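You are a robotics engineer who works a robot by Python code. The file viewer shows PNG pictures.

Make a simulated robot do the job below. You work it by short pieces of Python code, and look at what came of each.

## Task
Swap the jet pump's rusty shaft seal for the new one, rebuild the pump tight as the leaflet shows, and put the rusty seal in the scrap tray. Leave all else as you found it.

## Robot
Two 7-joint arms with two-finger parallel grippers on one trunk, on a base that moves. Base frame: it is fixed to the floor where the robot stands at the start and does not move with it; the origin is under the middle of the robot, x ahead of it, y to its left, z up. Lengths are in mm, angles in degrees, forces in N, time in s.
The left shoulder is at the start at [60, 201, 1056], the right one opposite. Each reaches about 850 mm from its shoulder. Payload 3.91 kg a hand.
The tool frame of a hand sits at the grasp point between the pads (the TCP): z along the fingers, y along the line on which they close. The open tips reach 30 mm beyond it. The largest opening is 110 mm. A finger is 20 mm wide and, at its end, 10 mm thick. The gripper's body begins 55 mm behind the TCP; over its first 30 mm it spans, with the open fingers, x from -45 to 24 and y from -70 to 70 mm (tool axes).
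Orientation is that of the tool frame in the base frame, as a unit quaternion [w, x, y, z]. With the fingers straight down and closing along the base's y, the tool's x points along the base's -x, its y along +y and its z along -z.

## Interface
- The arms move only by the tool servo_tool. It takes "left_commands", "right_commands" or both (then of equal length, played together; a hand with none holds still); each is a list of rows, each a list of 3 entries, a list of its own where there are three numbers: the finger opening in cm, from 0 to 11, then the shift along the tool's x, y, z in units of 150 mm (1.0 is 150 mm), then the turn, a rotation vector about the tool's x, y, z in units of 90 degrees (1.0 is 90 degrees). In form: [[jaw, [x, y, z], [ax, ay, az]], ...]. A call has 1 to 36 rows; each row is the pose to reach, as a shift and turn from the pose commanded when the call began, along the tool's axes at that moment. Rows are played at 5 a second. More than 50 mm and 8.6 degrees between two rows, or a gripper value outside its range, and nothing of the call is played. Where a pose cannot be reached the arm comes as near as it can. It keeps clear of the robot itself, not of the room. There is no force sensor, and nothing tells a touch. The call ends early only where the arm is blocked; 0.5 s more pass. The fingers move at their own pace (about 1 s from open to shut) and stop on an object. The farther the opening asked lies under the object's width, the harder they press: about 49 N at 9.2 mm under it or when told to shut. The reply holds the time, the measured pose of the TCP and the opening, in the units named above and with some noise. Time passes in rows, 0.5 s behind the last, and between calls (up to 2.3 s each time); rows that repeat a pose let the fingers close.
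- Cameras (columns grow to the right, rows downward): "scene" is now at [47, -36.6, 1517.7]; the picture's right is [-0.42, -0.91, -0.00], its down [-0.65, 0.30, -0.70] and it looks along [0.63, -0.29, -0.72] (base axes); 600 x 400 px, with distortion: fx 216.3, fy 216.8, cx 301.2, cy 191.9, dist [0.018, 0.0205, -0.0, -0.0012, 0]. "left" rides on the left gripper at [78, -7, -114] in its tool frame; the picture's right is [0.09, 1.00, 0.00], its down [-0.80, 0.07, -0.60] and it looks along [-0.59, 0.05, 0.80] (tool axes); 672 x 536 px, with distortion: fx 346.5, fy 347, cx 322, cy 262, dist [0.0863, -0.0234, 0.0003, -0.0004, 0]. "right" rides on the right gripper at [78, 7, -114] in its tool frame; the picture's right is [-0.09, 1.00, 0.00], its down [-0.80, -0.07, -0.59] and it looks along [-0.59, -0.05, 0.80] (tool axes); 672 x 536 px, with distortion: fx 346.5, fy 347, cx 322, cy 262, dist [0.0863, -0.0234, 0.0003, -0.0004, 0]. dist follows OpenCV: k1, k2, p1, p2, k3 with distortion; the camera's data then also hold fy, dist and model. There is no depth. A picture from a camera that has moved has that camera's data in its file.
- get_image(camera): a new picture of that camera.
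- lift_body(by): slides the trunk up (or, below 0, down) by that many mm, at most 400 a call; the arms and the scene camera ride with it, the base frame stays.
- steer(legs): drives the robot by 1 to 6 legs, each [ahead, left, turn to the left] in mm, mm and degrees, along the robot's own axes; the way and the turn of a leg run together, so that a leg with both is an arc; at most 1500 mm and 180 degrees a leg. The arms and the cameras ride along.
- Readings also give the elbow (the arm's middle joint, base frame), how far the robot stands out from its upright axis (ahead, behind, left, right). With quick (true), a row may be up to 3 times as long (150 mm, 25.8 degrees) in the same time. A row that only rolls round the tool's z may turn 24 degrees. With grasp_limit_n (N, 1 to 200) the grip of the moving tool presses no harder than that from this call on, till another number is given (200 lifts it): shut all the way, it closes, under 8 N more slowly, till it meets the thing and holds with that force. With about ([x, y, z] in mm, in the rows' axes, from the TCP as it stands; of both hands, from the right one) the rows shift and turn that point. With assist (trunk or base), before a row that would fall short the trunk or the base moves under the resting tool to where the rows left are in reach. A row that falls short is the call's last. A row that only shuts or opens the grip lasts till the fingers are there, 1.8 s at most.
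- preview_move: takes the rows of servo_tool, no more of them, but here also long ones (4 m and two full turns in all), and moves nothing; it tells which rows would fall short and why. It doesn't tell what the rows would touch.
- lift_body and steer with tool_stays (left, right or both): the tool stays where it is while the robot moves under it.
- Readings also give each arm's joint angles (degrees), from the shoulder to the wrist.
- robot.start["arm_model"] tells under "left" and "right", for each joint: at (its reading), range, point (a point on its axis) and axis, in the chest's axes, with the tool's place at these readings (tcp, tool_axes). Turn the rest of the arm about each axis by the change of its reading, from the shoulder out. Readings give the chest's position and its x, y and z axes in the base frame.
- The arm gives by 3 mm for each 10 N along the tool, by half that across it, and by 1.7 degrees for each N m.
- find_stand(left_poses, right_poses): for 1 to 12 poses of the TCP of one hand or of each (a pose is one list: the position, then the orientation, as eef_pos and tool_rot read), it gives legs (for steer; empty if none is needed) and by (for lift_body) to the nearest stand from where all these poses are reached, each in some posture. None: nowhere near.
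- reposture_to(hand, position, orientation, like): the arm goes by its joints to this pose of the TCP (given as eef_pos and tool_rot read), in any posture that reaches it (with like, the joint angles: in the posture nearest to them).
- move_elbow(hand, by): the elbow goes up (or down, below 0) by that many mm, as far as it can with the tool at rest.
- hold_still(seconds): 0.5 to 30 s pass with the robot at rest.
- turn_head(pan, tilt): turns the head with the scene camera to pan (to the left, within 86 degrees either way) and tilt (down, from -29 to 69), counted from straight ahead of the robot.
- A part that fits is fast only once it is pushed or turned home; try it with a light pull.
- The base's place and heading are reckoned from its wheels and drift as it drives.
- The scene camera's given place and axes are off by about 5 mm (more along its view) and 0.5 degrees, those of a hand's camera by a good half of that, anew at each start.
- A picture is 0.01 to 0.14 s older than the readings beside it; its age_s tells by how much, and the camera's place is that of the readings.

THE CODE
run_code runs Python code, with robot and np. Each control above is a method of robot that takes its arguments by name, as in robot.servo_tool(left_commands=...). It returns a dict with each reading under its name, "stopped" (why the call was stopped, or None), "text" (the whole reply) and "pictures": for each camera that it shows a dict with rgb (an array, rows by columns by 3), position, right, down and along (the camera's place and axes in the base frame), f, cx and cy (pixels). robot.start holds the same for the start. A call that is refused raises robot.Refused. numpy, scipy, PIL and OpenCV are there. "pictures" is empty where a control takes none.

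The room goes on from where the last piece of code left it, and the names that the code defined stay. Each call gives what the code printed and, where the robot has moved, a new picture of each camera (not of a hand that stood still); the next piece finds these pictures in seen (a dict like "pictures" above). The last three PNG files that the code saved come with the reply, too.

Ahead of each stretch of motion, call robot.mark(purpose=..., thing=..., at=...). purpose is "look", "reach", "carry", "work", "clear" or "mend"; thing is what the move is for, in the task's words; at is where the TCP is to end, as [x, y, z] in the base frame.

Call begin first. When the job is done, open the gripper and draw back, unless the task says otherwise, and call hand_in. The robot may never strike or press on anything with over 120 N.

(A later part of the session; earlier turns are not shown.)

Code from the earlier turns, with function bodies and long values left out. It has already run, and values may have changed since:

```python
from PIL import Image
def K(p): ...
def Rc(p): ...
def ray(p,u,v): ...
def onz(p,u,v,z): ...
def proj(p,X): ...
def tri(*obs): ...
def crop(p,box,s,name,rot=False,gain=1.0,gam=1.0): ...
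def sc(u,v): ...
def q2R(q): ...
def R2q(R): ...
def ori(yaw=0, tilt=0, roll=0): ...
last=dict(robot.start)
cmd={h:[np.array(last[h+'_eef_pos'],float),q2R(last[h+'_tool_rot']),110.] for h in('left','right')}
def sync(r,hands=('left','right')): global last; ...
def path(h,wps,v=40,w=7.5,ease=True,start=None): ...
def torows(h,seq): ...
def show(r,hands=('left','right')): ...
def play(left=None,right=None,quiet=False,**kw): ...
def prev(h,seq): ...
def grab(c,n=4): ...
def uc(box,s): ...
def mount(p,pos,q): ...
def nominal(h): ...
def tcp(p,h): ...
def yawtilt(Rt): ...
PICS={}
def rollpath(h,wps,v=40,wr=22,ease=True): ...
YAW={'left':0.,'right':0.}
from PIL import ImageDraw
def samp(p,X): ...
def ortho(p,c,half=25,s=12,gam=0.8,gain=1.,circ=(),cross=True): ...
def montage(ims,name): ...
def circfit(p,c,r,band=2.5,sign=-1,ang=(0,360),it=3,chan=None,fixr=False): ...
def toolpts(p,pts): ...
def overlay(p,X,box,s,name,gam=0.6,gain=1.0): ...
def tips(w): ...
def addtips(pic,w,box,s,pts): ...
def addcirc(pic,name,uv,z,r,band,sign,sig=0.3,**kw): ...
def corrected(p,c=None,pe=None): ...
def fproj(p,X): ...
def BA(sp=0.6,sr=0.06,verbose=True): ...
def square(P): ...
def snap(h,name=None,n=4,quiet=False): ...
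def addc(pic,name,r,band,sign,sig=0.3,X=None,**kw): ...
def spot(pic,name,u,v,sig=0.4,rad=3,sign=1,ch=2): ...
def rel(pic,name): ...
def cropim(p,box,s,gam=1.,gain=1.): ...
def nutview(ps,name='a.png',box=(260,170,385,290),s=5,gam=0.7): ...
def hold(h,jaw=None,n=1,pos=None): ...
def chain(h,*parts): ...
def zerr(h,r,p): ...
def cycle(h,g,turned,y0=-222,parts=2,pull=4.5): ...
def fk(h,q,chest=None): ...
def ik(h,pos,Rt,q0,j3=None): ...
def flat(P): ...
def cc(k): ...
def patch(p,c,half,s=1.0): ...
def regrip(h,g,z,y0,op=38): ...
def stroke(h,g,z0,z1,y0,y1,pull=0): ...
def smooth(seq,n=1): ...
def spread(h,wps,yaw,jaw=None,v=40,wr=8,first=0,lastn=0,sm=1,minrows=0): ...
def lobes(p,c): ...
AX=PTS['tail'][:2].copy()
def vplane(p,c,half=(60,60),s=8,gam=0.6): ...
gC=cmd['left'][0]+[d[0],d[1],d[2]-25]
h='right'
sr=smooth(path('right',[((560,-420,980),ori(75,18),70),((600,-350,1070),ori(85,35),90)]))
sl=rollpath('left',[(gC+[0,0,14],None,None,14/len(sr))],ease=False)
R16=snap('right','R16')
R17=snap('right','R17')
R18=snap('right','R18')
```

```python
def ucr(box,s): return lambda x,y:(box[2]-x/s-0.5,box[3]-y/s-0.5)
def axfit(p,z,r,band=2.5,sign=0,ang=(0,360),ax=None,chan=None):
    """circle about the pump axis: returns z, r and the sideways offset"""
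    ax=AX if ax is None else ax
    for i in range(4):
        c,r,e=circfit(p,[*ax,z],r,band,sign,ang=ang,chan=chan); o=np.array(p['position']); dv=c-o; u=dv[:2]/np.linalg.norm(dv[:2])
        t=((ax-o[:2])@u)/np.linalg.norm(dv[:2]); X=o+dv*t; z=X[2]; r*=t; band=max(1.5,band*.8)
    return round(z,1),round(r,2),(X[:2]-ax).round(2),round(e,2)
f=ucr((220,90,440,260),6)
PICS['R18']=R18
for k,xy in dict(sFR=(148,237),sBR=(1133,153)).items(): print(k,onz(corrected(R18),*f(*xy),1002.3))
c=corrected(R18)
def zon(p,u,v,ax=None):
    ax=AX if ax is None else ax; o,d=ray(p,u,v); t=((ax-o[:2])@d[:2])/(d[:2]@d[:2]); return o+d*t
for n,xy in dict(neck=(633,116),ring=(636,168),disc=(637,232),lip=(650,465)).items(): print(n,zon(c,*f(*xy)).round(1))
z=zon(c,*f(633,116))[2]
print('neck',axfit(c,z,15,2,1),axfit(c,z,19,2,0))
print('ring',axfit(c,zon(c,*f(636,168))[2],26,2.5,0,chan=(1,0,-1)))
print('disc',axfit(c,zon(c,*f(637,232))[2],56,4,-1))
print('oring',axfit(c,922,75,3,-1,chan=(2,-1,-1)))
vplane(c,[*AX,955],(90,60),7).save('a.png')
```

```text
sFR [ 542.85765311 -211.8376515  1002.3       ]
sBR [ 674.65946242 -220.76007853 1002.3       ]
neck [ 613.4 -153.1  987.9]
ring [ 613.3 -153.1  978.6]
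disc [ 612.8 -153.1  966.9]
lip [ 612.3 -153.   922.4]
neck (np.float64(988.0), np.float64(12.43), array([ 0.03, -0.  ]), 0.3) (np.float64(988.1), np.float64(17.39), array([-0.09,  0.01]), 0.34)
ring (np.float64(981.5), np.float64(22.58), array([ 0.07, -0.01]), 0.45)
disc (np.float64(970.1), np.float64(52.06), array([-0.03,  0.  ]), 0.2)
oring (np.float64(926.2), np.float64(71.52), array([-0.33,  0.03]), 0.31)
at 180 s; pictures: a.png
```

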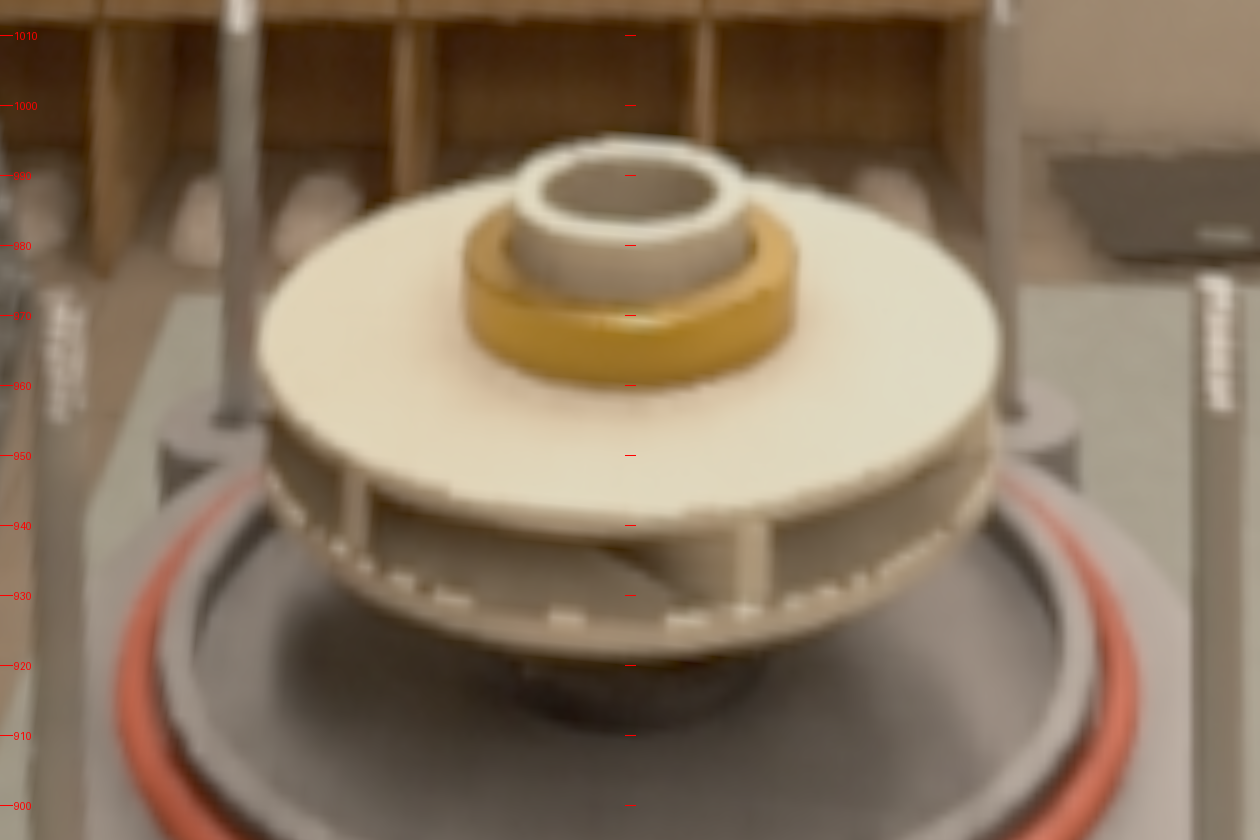

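```python
robot.mark(purpose='reach',thing='impeller',at=[613,-153,1010])
sr=smooth(path('right',[((608,-220,1075),ori(72,10),60),((613.2,-153.1,1048),ori(65),52,25)]))
r=play(right=sr); YAW['right']=65
R19=snap('right','R19')
c=corrected(R19)
print(circfit(c,[*AX,987.8],12.3,2,1),circfit(c,[*AX,987.8],17,1.5,0),circfit(c,[*AX,969],52.3,3,-1))
crop(R19,(190,70,450,300),5,'a.png',gam=0.8)
```

```text
right pos [614.0, -151.8, 1050.1] err [0.8 1.3 2.1] rerr [ 0.  -0.   0.2] w 52.6 J [-5.2, 35.2, 36.0, 89.9, -36.4, 77.5, -13.4]
R19 right camTCP [ 613.47 -152.53 1047.96] err [ 0.27  0.57 -0.04] rerr [-0.02 -0.19  0.16] yaw/tilt (64.84, array([0.07, 0.18]))
(array([ 612.79136266, -153.58424748,  987.8       ]), np.float64(12.913052053923533), 0.09405609089411637) (array([ 612.59321541, -153.52895322,  987.8       ]), np.float64(16.856487420265672), 0.1917005462803978) (array([ 612.86287563, -153.44798228,  969.        ]), np.float64(51.99049539977975), 0.0671786619850927)
at 183 s; pictures: scene, right, a.png
```

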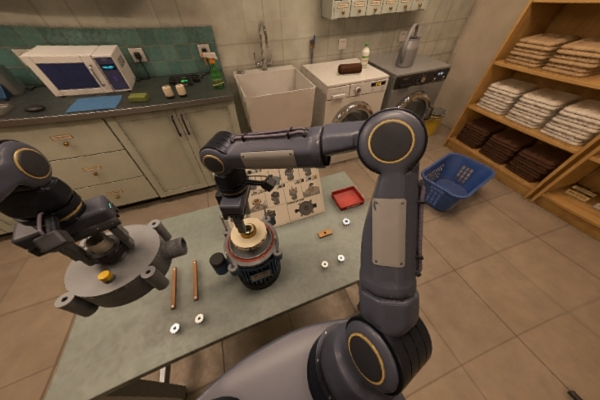

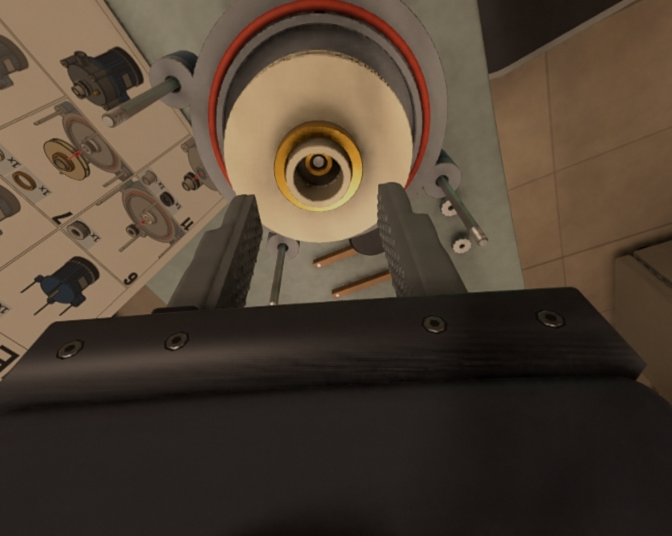

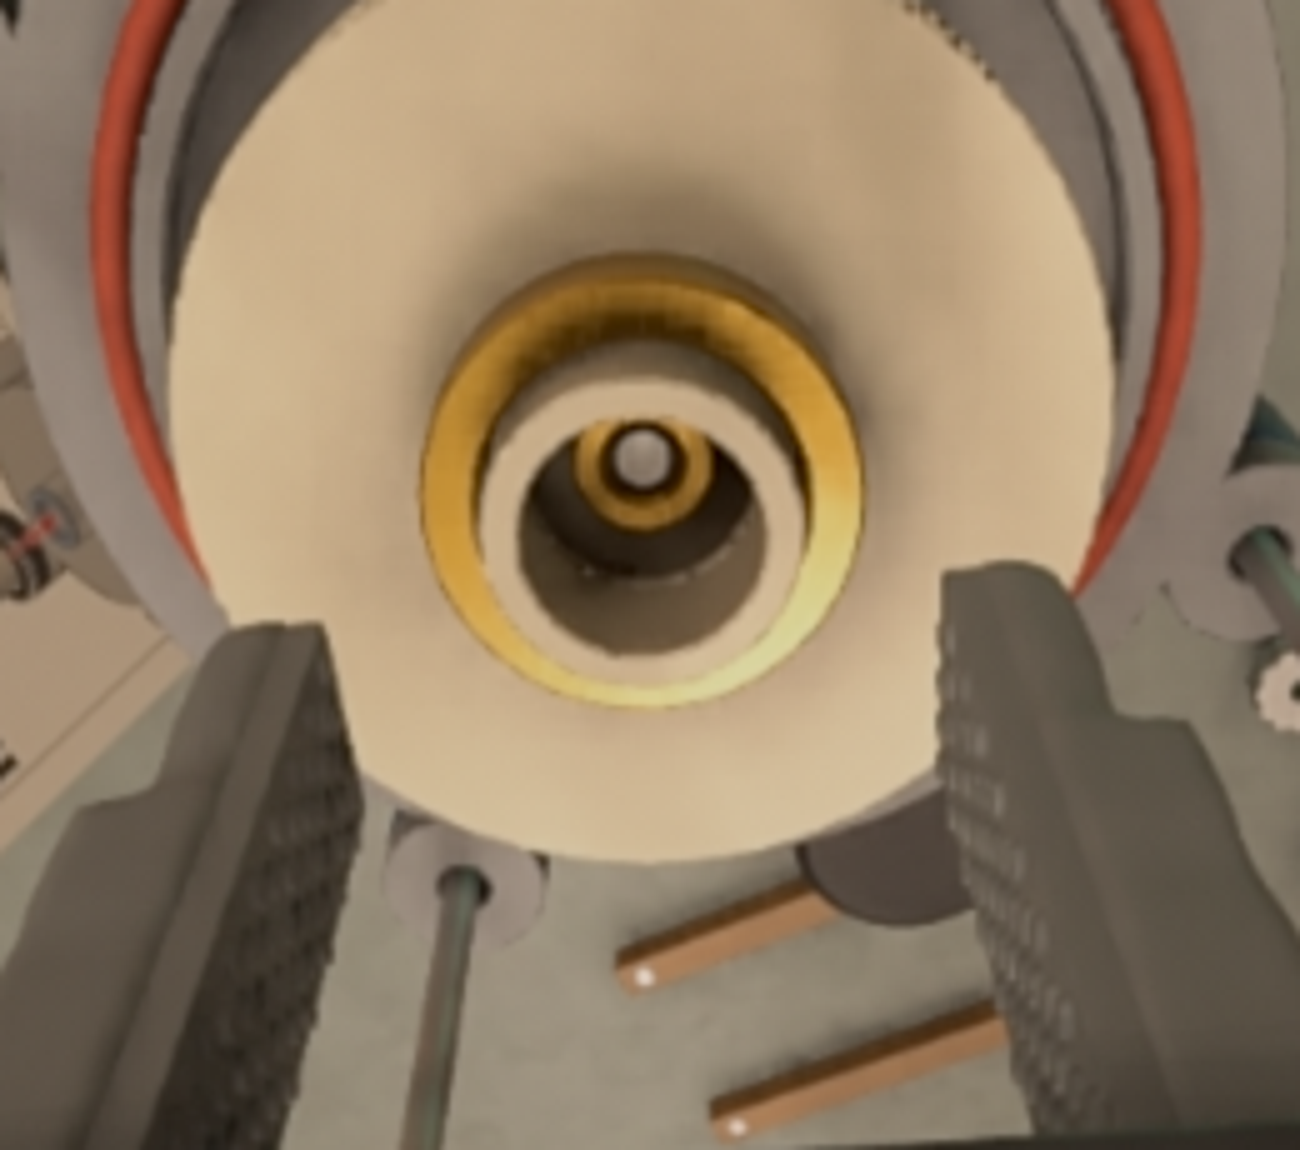

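```python
ax=np.array([612.8,-153.5])
print('ring',axfit(c,979,24,1.5,0,ax=ax,chan=(1,0,-1),ang=(-40,170)),axfit(c,979,18,1.,0,ax=ax,ang=(190,300)))
print('insert',axfit(c,963,8,1.5,-1,ax=ax,chan=(1,0,-1)),'shaft',axfit(c,963,3,1.2,-1,ax=ax))
d=np.array([*ax,987.8])-R19['tcp']; print(d)
gI=cmd['right'][0]+d+[0,0,22.3]; print(gI)
h='right'
seq=chain(h,lambda:rollpath(h,[(gI+[0,0,12],-124.3,50)],wr=22),lambda:rollpath(h,[(gI,None,46,6)],ease=False),lambda:hold(h,0))
r=play(right=seq); R20=snap(h,'R20')
robot.mark(purpose='work',thing='impeller',at=gI.tolist())
r=play(right=rollpath(h,[(None,-124.3+40,None)],wr=10)); R21=snap(h,'R21')
```

```text
ring (np.float64(980.8), np.float64(23.37), array([-0.19,  0.11]), 0.1) (np.float64(984.3), np.float64(19.13), array([-0.3 ,  0.18]), 0.24)
insert (np.float64(962.5), np.float64(8.61), array([-0.26,  0.16]), 0.39) shaft (np.float64(964.3), np.float64(3.1), array([-0.03,  0.02]), 0.01)
[ -0.66995434  -0.96565372 -60.16311289]
[ 612.53004566 -154.06565372 1010.13688711]
Traceback (most recent call last):
  File "code49", line 9, in <module>
    r=play(right=seq); R20=snap(h,'R20')
  File "code4", line 48, in play
    r=robot.servo_tool(**{h+'_commands':torows(h,s[i:i+36]) for h,s in seqs.items()},**kw)
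Refused: row 2 steps farther than a row can; nothing moved
at 183 s; pictures: scene
```

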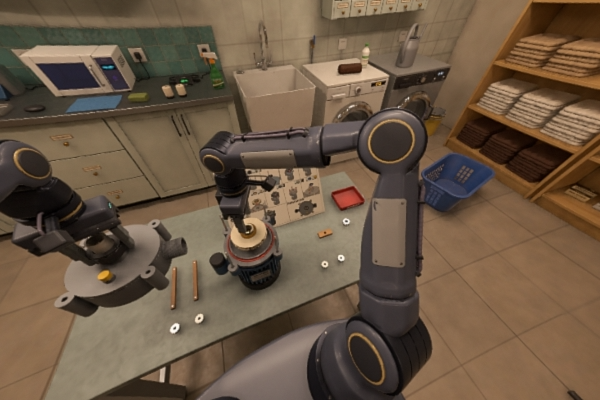

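```python
YAW['right']=65; gI=gI+[0,0,0.6]
seq=chain(h,lambda:rollpath(h,[(None,-94.3,50)],wr=22),lambda:rollpath(h,[(gI+[0,0,8],-124.3,46,12),(gI,None,None,6)],ease=False,wr=8),lambda:hold(h,0))
r=play(right=seq); R20=snap(h,'R20')
robot.mark(purpose='work',thing='impeller',at=gI.tolist())
r=play(right=rollpath(h,[(None,-124.3+40,None)],wr=10)); R21=snap(h,'R21')
montage([cropim(q,(160,40,480,310),2.8,0.7) for q in(R20,R21)],'a.png')
```

```text
right pos [612.2, -154.1, 1010.3] err [-0.3 -0.  -0.4] rerr [ 0.2 -0.   0. ] w 46.6 J [-29.2, 33.0, -1.7, 94.0, -18.5, 63.7, 161.5]
R20 right camTCP [ 612.85 -154.42 1009.57] err [ 0.32 -0.35 -1.16] rerr [ 0.23  0.19 -0.1 ] yaw/tilt (-124.2, array([-0.08,  0.28]))
right pos [612.7, -153.9, 1011.9] err [0.2 0.2 1.2] rerr [ 0.  -0.3 -0.3] w 45.5 J [-24.1, 33.1, 5.9, 94.0, -23.2, 65.1, 125.1]
R21 right camTCP [ 612.81 -154.18 1010.34] err [ 0.28 -0.11 -0.4 ] rerr [-0.06 -0.25 -0.22] yaw/tilt (-84.08, array([ 0.08, -0.25]))
at 189 s; pictures: scene, right, a.png
```

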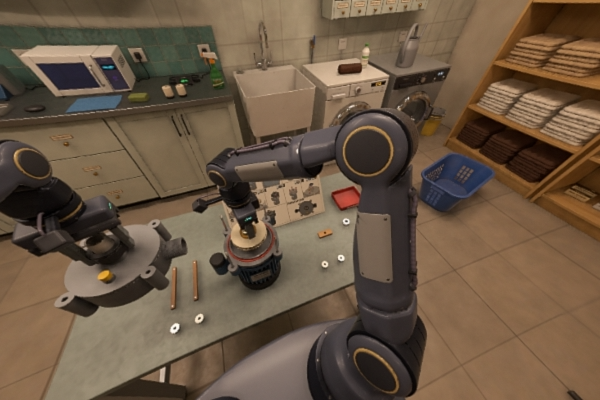

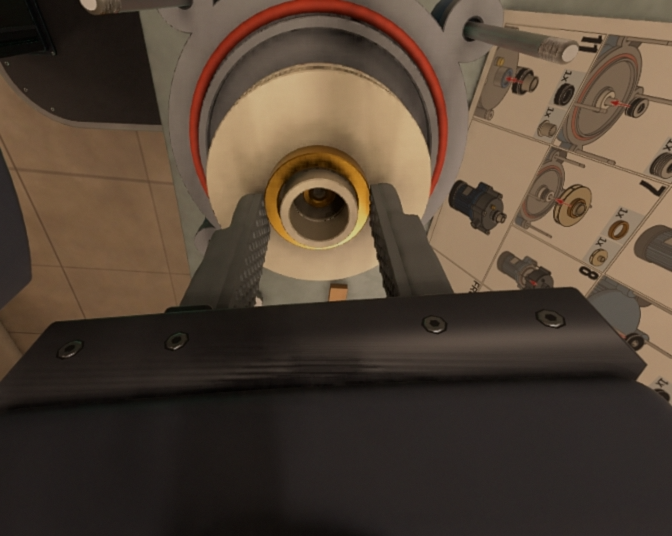

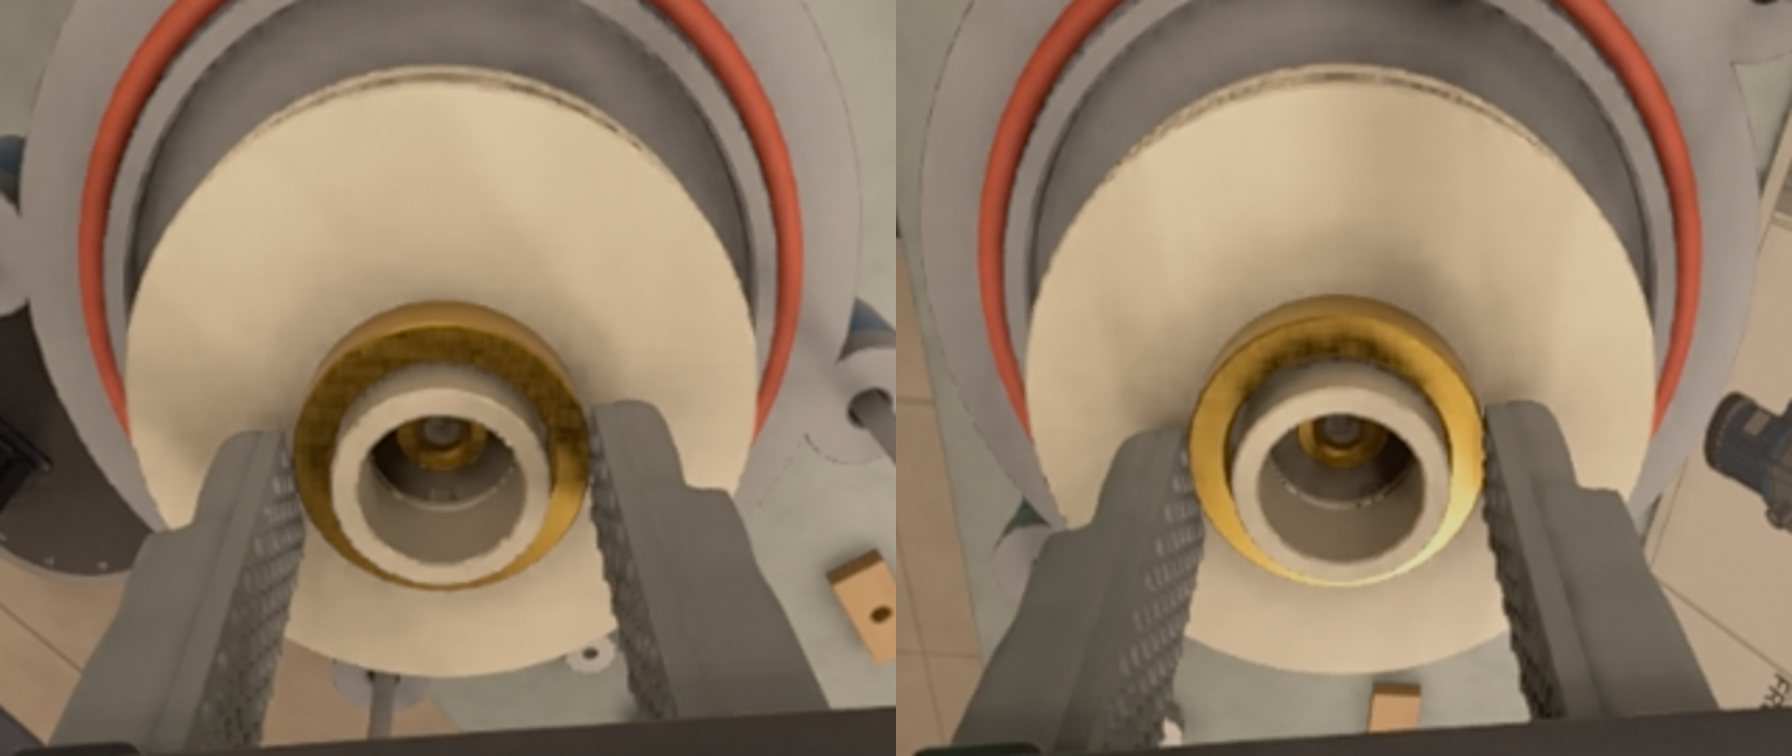

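```python
c=corrected(R21); print('disc',circfit(c,[*AX,969],52,2,-1,ang=(20,160)),R21['tcp'])
c=corrected(R20); print('disc',circfit(c,[*AX,969],52,2,-1,ang=(-20,130)),R20['tcp'])
robot.mark(purpose='mend',thing='impeller',at=[612.5,-154,982])
gI=np.array([612.5,-153.9,982.3])
seq=chain(h,lambda:hold(h,110),lambda:rollpath(h,[(gI,-124.3,None,7)],wr=8.4,ease=False))
r=play(right=seq); R22=snap(h,'R22')
```

```text
disc (array([ 613.5282266 , -149.65503005,  969.        ]), np.float64(49.822562791745895), 0.2589843767799067) [ 612.81318412 -154.17880887 1010.33913521]
disc (array([ 613.26842321, -153.45279097,  969.        ]), np.float64(52.09557454167908), 0.12290566880276188) [ 612.85127349 -154.41851791 1009.57365558]
right pos [612.5, -152.9, 983.0] err [0.  1.  0.7] rerr [ 0.3 -0.3  0.2] w 109.7 J [-29.1, 35.5, -3.0, 96.0, -18.6, 59.3, 161.9]
R22 right camTCP [ 613.68 -152.38  981.98] err [ 1.18  1.52 -0.32] rerr [ 0.32 -0.03  0.35] yaw/tilt (-124.65, array([-0.28,  0.16]))
at 191 s; pictures: scene, right
```

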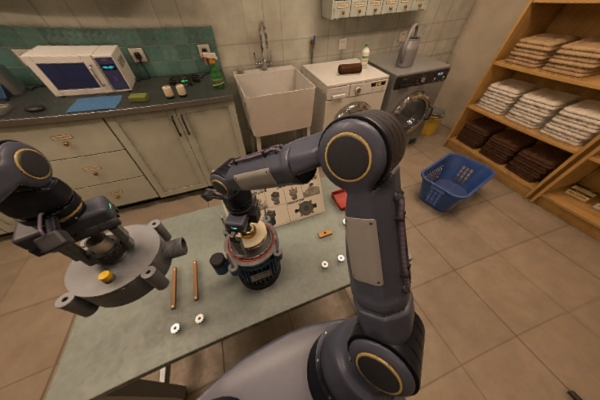

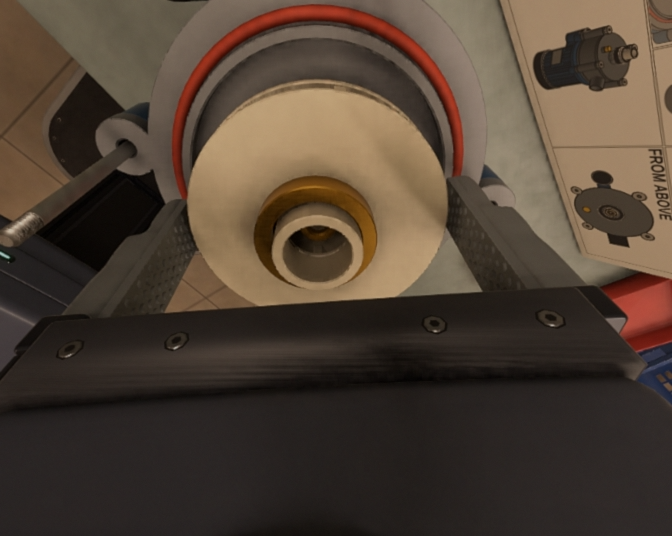

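```python
r=play(right=hold(h,0)); R23=snap(h,'R23')
robot.mark(purpose='work',thing='impeller',at=gI.tolist())
r=play(right=rollpath(h,[(gI+[0,0,3.5],-119.3,None,2)],wr=2.5,ease=False)); R24=snap(h,'R24')
montage([cropim(q,(60,0,530,300),2,0.7) for q in(R23,R24)],'a.png')
def rimstrip(p,zc=960,ax=None,a0=None,span=70):
    ax=AX if ax is None else ax; o=p['position']; a0=np.degrees(np.arctan2(o[1]-ax[1],o[0]-ax[0])) if a0 is None else a0
    th=np.radians(a0+np.arange(-span,span,0.125)); zs=np.arange(zc+14,zc-14,-0.15)
    X=np.stack([ax[0]+52*np.cos(th)[None,:]+0*zs[:,None],ax[1]+52*np.sin(th)[None,:]+0*zs[:,None],zs[:,None]+0*th[None,:]],-1)
    im=Image.fromarray((np.clip(samp(p,X)/255,0,1)**0.7*255).astype(np.uint8)); d=ImageDraw.Draw(im)
    for a in range(int(np.ceil((a0-span)/10))*10,int(a0+span),10):
        x=(a-a0+span)/0.125; d.line([(x,0),(x,10)],fill='red'); d.text((x+2,10),str(a),fill='red')
    return im
def vstack(ims,name):
    m=Image.new('RGB',(max(i.width for i in ims),sum(i.height for i in ims)));y=0
    for i in ims: m.paste(i,(0,y));y+=i.height
    m.save(name)
vstack([rimstrip(corrected(R18)),rimstrip(corrected(R23),a0=55),rimstrip(corrected(R24),a0=55)],'b.png')
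```

```text
right pos [612.3, -153.2, 983.3] err [-0.2  0.7  1. ] rerr [-0.1 -0.1  0.3] w 103.0 J [-29.4, 35.4, -3.1, 96.2, -18.9, 59.1, 162.2]
R23 right camTCP [ 613.57 -154.41  982.56] err [ 1.07 -0.51  0.26] rerr [-0.   -0.04  0.18] yaw/tilt (-124.48, array([-0.02, -0.04]))
right pos [612.4, -153.2, 983.3] err [-0.1  0.7 -2.5] rerr [-0.1 -0.2  0.9] w 103.0 J [-28.8, 35.3, -2.3, 96.2, -19.5, 59.3, 158.4]
R24 right camTCP [ 612.81 -154.84  983.25] err [ 0.31 -0.94 -2.55] rerr [-0.14 -0.12  0.88] yaw/tilt (-120.18, array([ 0.06, -0.17]))
at 193 s; pictures: scene, right, a.png, b.png
```

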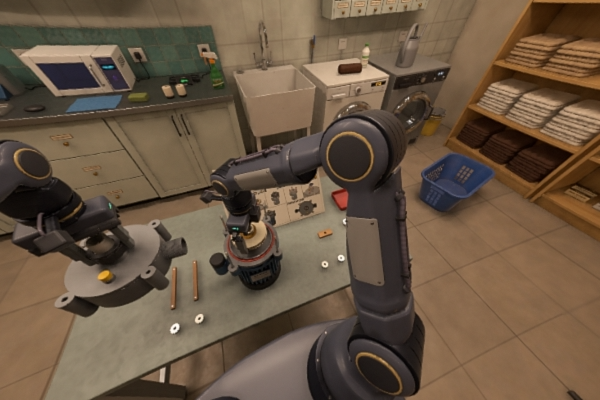

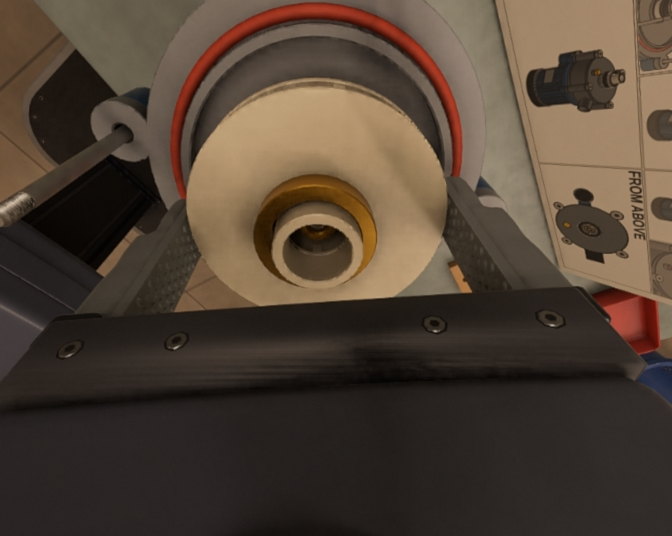

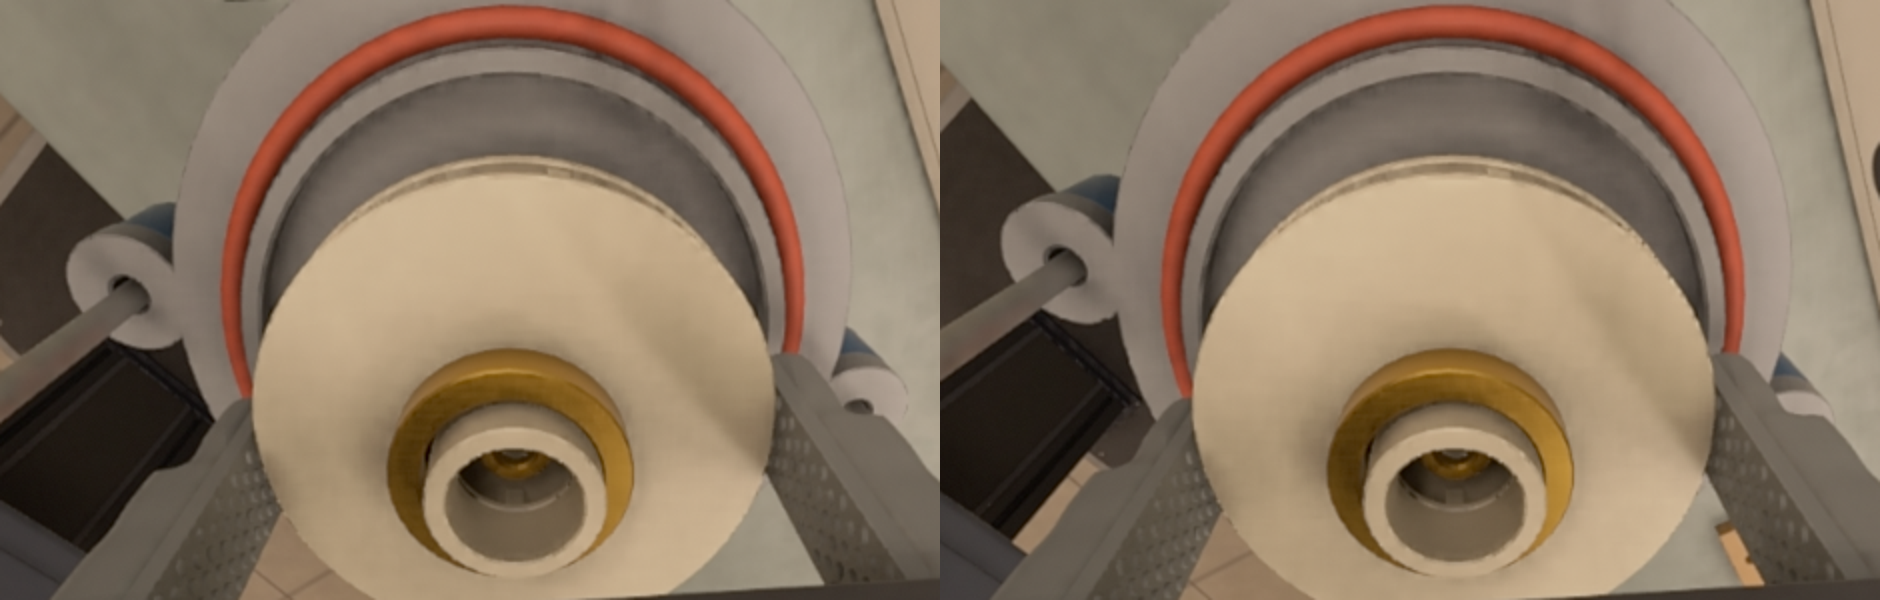

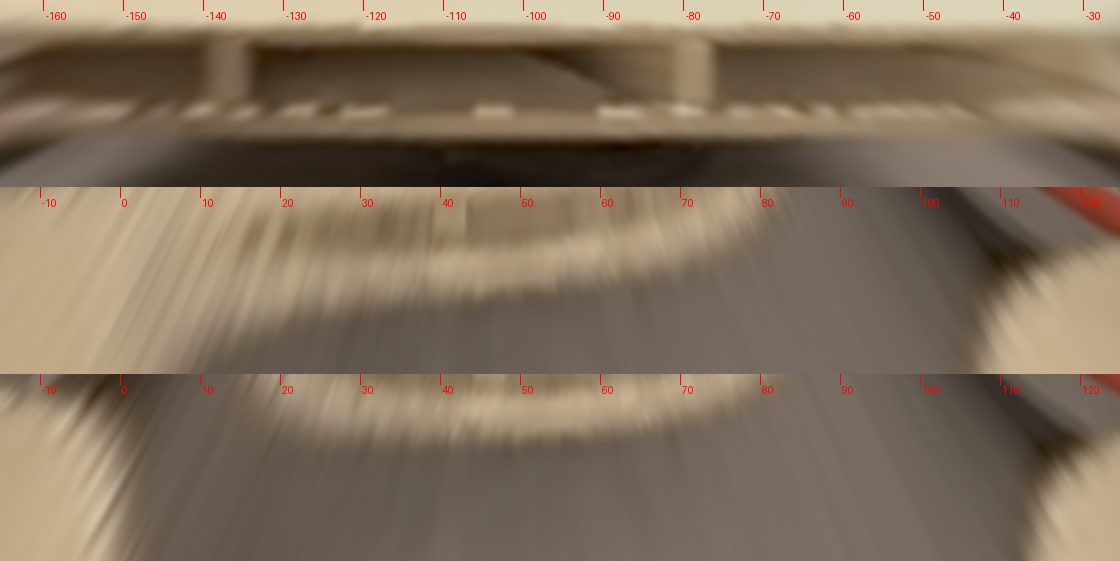

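```python
r=play(right=rollpath(h,[(gI+[0,0,6.5],220,None)],wr=20)); R25=snap(h,'R25'); print(zerr(h,r,R25))
```

```text
right pos [614.1, -153.1, 985.0] err [ 1.6  0.8 -3.8] rerr [-0.2 -0.2  0. ] w 103.0 J [13.1, 53.4, 63.6, 96.0, -60.7, 83.8, -152.6]
R25 right camTCP [ 613.02 -154.58  983.59] err [ 0.52 -0.68 -5.21] rerr [-0.15 -0.15 -0.13] yaw/tilt (-139.87, array([-0.02, -0.21]))
-4.269038263336597
at 197 s; pictures: scene, right
```

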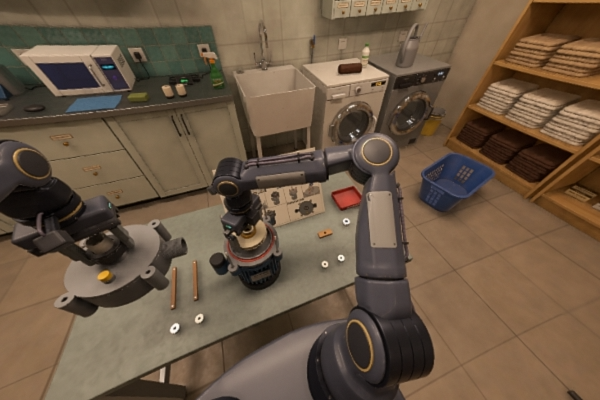

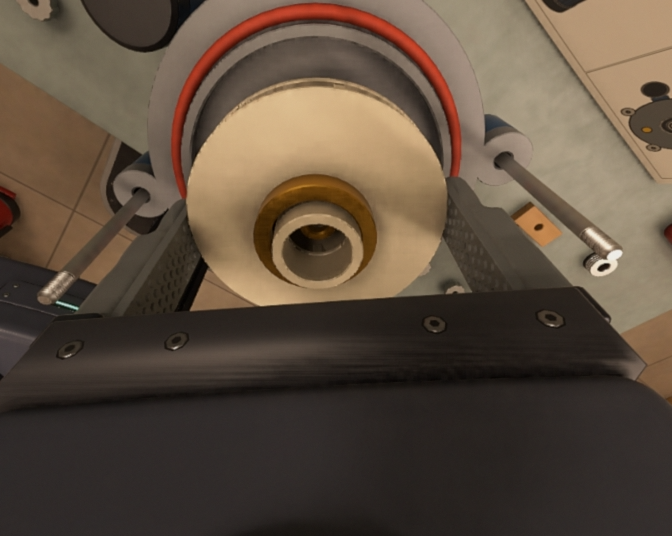

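```python
def stroke(h,g,z0,z1,y0,y1,pull=0,op=38,pre=None,wr=22,name='tmp'):
    seq=chain(h,*([pre] if pre else []),lambda:regrip(h,g,z0,y0,op))
    r=play(**{h:seq},quiet=True)
    if r['stopped']: return r,None,None
    w0=r[h+'_gripper_width']; j0=r[h+'_joint angles'][6]
    r=play(**{h:rollpath(h,[(g+[0,0,z1+pull],y1,None)],wr=wr)},quiet=True); p=snap(h,name,quiet=True); ez=zerr(h,r,p)
    print('stroke',y0,y1,'w',w0,r[h+'_gripper_width'],'J7',j0,r[h+'_joint angles'][6],r[h+'_eef_pos'],p['tcp'].round(1),'ez',round(ez,1),'rerr',(cmd[h][1].inv()*p['Rt']).as_rotvec(degrees=True).round(1),r['stopped'])
    return r,p,ez
r,p1,ez=stroke(h,gI,1.6,3.0,-127,236,pull=5.5,op=110,pre=lambda:rollpath(h,[(None,236,None)],wr=16,ease=False))
ps=[R25,p1]
if ez<-2.5:
    r,p2,ez=stroke(h,gI,3.0,4.5,-127,237,pull=5.5,op=110); ps.append(p2)
montage([cropim(q,(160,0,480,310),2,0.7) for q in ps],'a.png')
```

```text
stroke -127 236 w 102.9 102.9 J7 164.2 -167.3 [613.0, -154.5, 984.8] [ 612.6 -154.5  984.4] ez -6.1 rerr [ 0.2 -0.1  0.1] None
stroke -127 237 w 102.5 102.5 J7 164.5 -168.5 [611.9, -154.0, 986.7] [ 612.1 -154.8  986.5] ez -5.7 rerr [-0.  -0.2 -0.2] None
at 216 s; pictures: scene, right, a.png
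```

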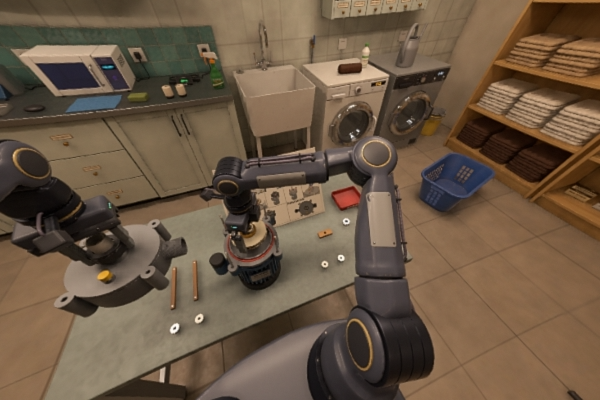

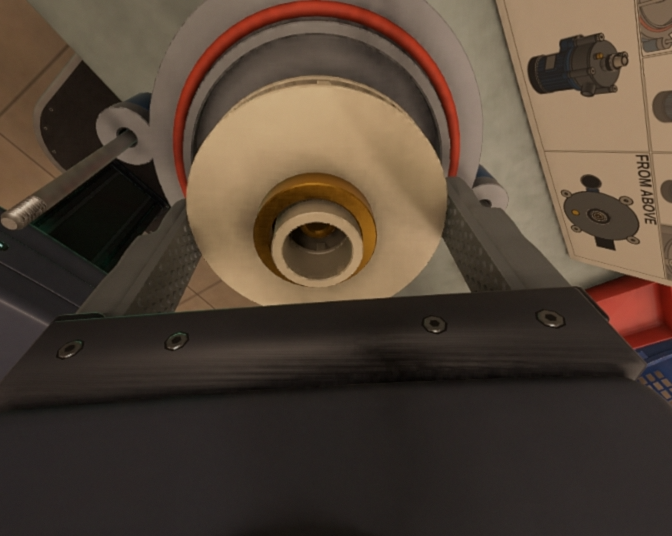

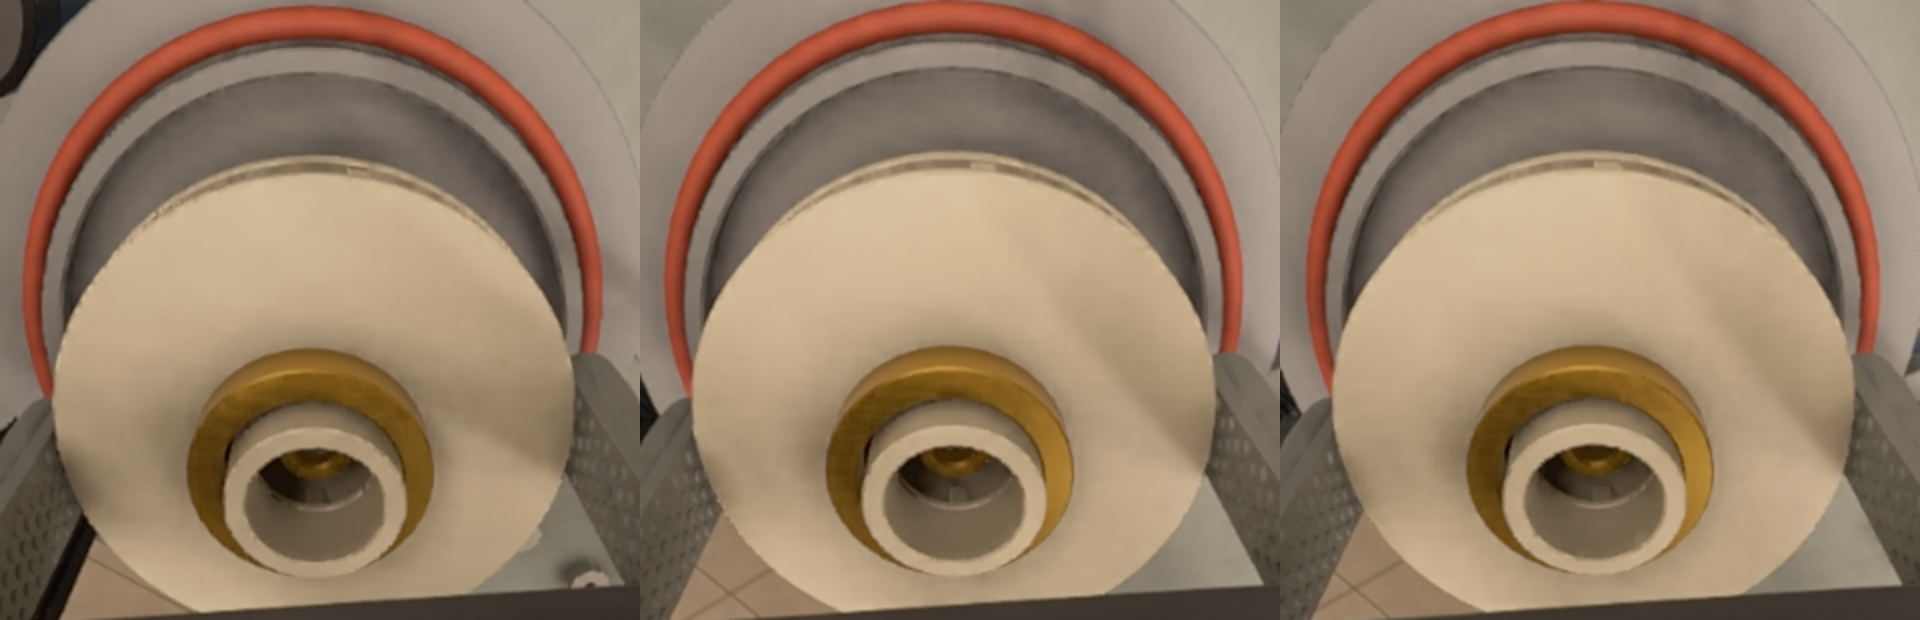

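```python
tI=1087
r,p,ez=stroke(h,gI,4.3,5.0,-127,60,pull=5.5,op=110); tI+=187
if ez<-2.5:
    r=play(right=rollpath(h,[(gI+[0,0,11.1],237,None)],wr=22),quiet=True); p=snap(h,'tmp'); ez=zerr(h,r,p); tI+=177; print(tI,r['right_eef_pos'],ez)
```

```text
stroke -127 60 w 100.7 100.7 J7 164.6 -4.5 [614.1, -151.9, 987.2] [ 614.4 -154.5  987.5] ez -5.5 rerr [ 0.  -0.1 -0. ] None
tmp right camTCP [ 614.01 -154.96  992.52] err [ 1.51 -1.06 -0.88] rerr [ 0.05 -0.08 -0.09] yaw/tilt (-122.91, array([-0.09, -0.04]))
1451 [612.9, -154.9, 993.5] -0.22598857814534767
at 227 s; pictures: scene, right
```

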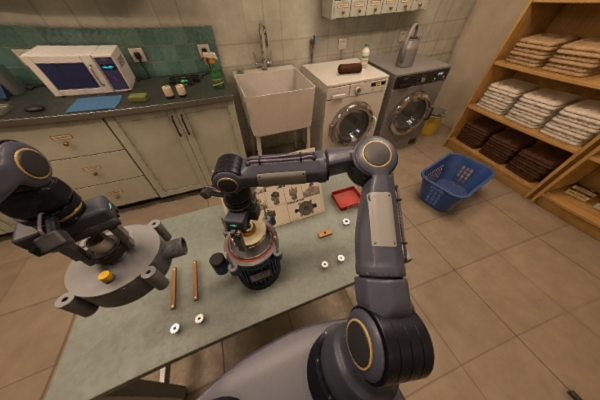

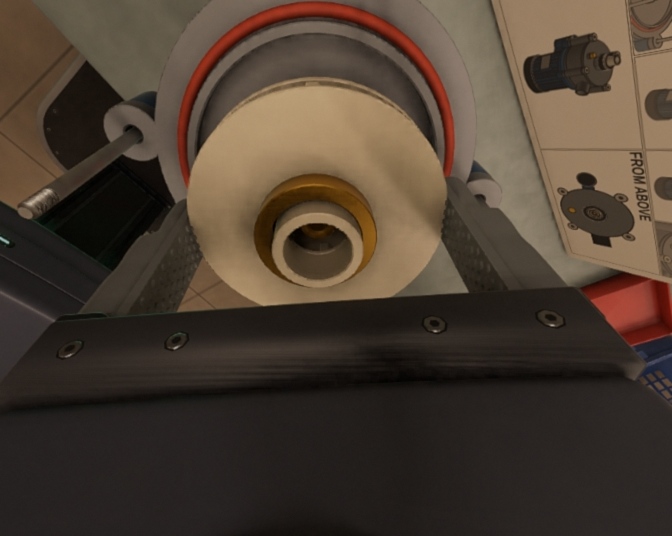

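```python
PICS['Ifree']=p; IMP=dict(cmd=cmd['right'][0].copy(),yaw=237)
robot.mark(purpose='carry',thing='impeller',at=[655,-340,755])
r=play(right=rollpath(h,[(gI+[0,0,40],None,None,8)],ease=False),quiet=True); R26=snap(h,'R26')
seq=spread(h,[(gI+[0,0,85],22),((635,-270,1068),30),((655,-340,1010),),((655,-340,810),),((655,-340,785),20)],100,first=1,lastn=1)
print(len(seq)); r=play(right=seq); R27=snap(h,'R27'); S2=snap('scene','S2',8); L24=snap('left','L24')
montage([cropim(S2,(205,200,295,290),8,0.7),cropim(L24,(0,0,180,180),4,0.7)],'a.png')
```

```text
R26 right camTCP [ 612.27 -153.65 1023.22] err [-0.23  0.25  0.92] rerr [ 0.01 -0.09  0.1 ] yaw/tilt (-123.1, array([-0.06, -0.07]))
20
right pos [655.0, -339.7, 784.8] err [ 0.   0.3 -0.2] rerr [-0.1  0.2 -0.1] w 100.7 J [30.9, 57.5, 35.5, 97.1, -69.6, 53.9, -56.1]
R27 right camTCP [ 654.73 -340.16  784.37] err [-0.27 -0.16 -0.63] rerr [-0.12  0.31 -0.08] yaw/tilt (100.08, array([-0.07, -0.33]))
L24 left camTCP [ 609.82  124.29 1109.36] err [-0.18 -0.71 -0.64] rerr [ 0.04 -0.27  0.02] yaw/tilt (10.68, array([0.27, 0.01]))
at 233 s; pictures: scene, right, a.png
```

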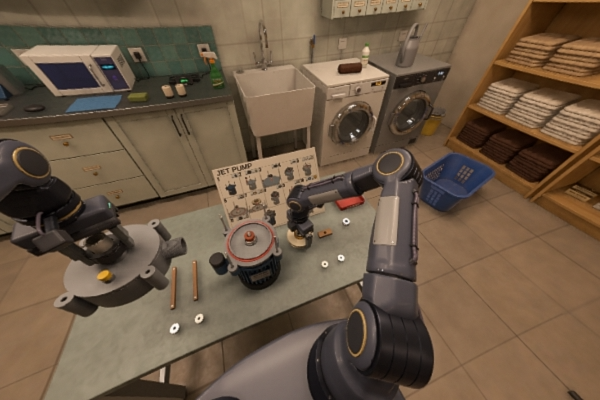

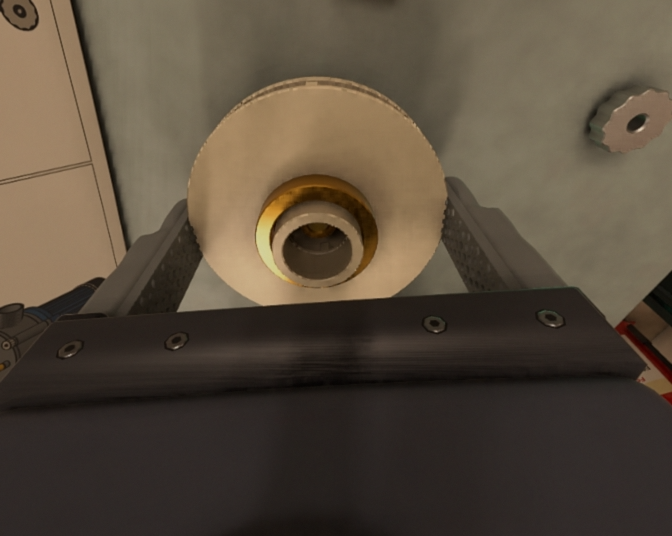

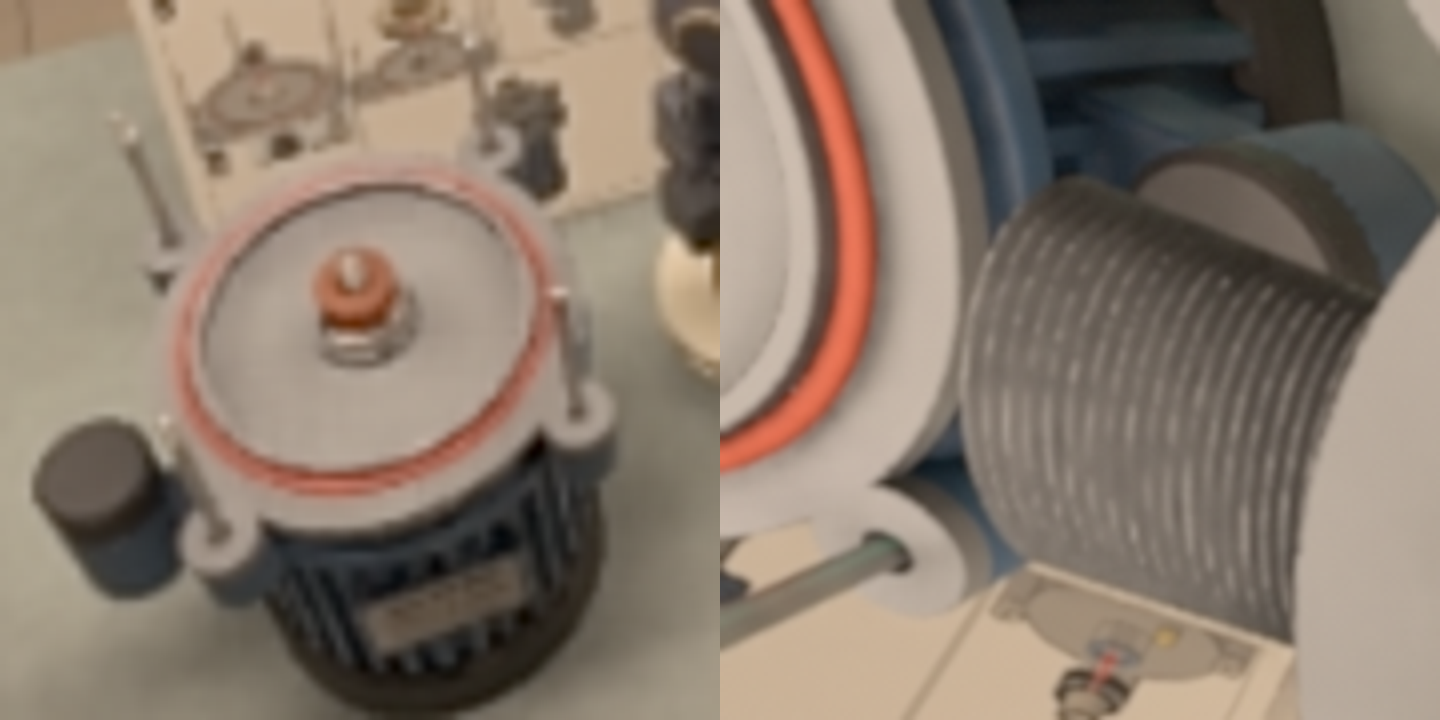

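```python
f=uc((205,200),8); cS=corrected(S2)
print('seal top',zon(cS,*f(356,283)),'shaft top',zon(cS,*f(349,262)),'plate',zon(cS,*f(368,330)))
for z in(762,757,752.5,750):
    r=play(right=rollpath(h,[((655,-340,z),None,None,8)],ease=False),quiet=True); p=snap(h,'R28',quiet=True); ez=zerr(h,r,p); print(z,r['right_eef_pos'],p['tcp'].round(1),round(ez,1))
    if ez>1.3: break
```

```text
seal top [ 613.2153559  -153.31852951  949.97809135] shaft top [ 613.2174509  -153.23120484  964.24169866] plate [ 613.2389394  -152.21855617  917.25716286]
762 [655.0, -339.9, 761.6] [ 653.9 -341.3  762. ] -0.3
757 [654.6, -340.5, 756.7] [ 653.7 -341.   754.5] -1.0
752.5 [654.6, -339.4, 752.7] [ 653.3 -340.8  749.9] -0.7
750 [654.5, -340.0, 750.4] [ 654.8 -341.9  749.9] 0.2
at 235 s; pictures: scene, right
```

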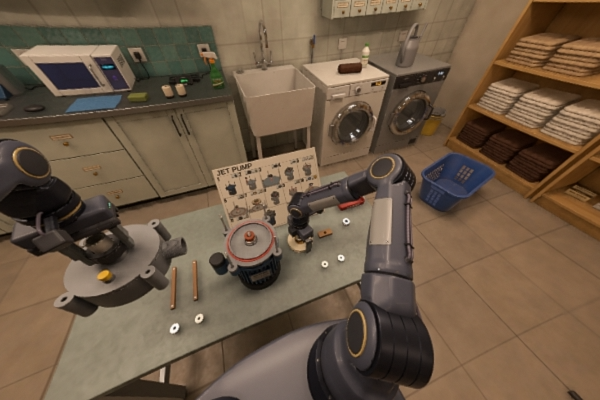

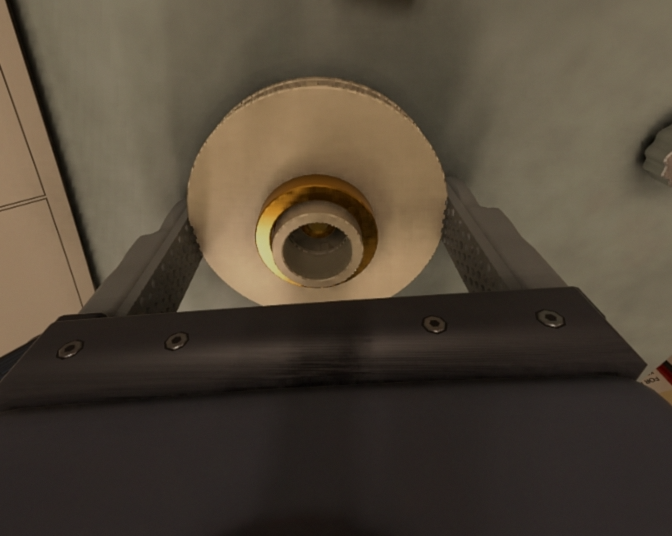

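```python
r=play(right=rollpath(h,[((655,-340,748.2),None,None,8)],ease=False),quiet=True); p=snap(h,'R28'); ez=zerr(h,r,p); print(r['right_eef_pos'],ez)
if ez>1.0:
    robot.mark(purpose='clear',thing='impeller',at=[655,-340,815])
    r=play(right=chain(h,lambda:hold(h,pos=(655,-340,750)),lambda:hold(h,110),lambda:rollpath(h,[((655,-340,775),None,None,10),((655,-340,825),None,None,25)],ease=False)))
    R29=snap(h,'R29')
```

```text
R28 right camTCP [ 654.78 -341.85  749.89] err [-0.22 -1.85  1.69] rerr [ 0.06  0.23 -0.14] yaw/tilt (100.14, array([ 0.1 , -0.22]))
[654.5, -340.0, 750.3] 1.9637535619161781
right pos [654.6, -341.9, 825.4] err [-0.4 -1.9  0.4] rerr [-0.1  0.2 -0.1] w 109.5 J [31.4, 53.0, 38.7, 97.9, -65.6, 57.4, -58.4]
R29 right camTCP [ 656.44 -341.4   824.27] err [ 1.44 -1.4  -0.73] rerr [-0.11  0.23 -0.08] yaw/tilt (100.08, array([-0.06, -0.25]))
at 238 s; pictures: scene, right
```

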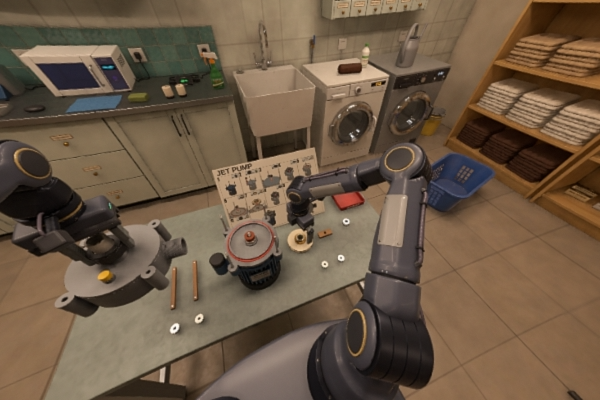

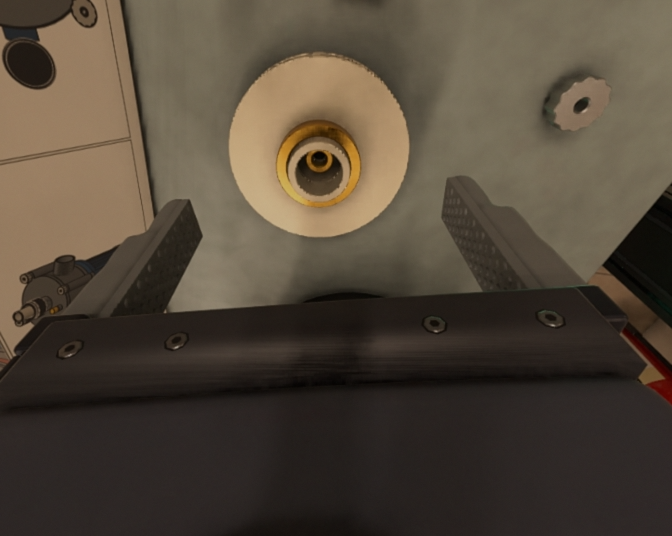

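```python
robot.mark(purpose='reach',thing='rusty shaft seal',at=[613,-153,965])
r=play(right=spread(h,[((652,-335,960),),((640,-300,1045),),((622,-222,1045),30)],75,jaw=50)); R30=snap(h,'R30')
c=corrected(R30); print(proj(c,[*AX,950]))
vplane(c,[*AX,940],(35,40),14).save('a.png')
```

```text
right pos [622.1, -221.7, 1045.8] err [0.1 0.3 0.8] rerr [ 0.   0.3 -0. ] w 50.2 J [12.0, 33.7, 48.4, 93.1, -42.1, 80.1, -27.8]
R30 right camTCP [ 621.54 -222.17 1046.08] err [-0.46 -0.17  1.08] rerr [-0.04  0.23  0.04] yaw/tilt (74.96, array([-0.1 , -0.22]))
[[362.75398105 242.87542344]]
at 240 s; pictures: scene, right, a.png
```

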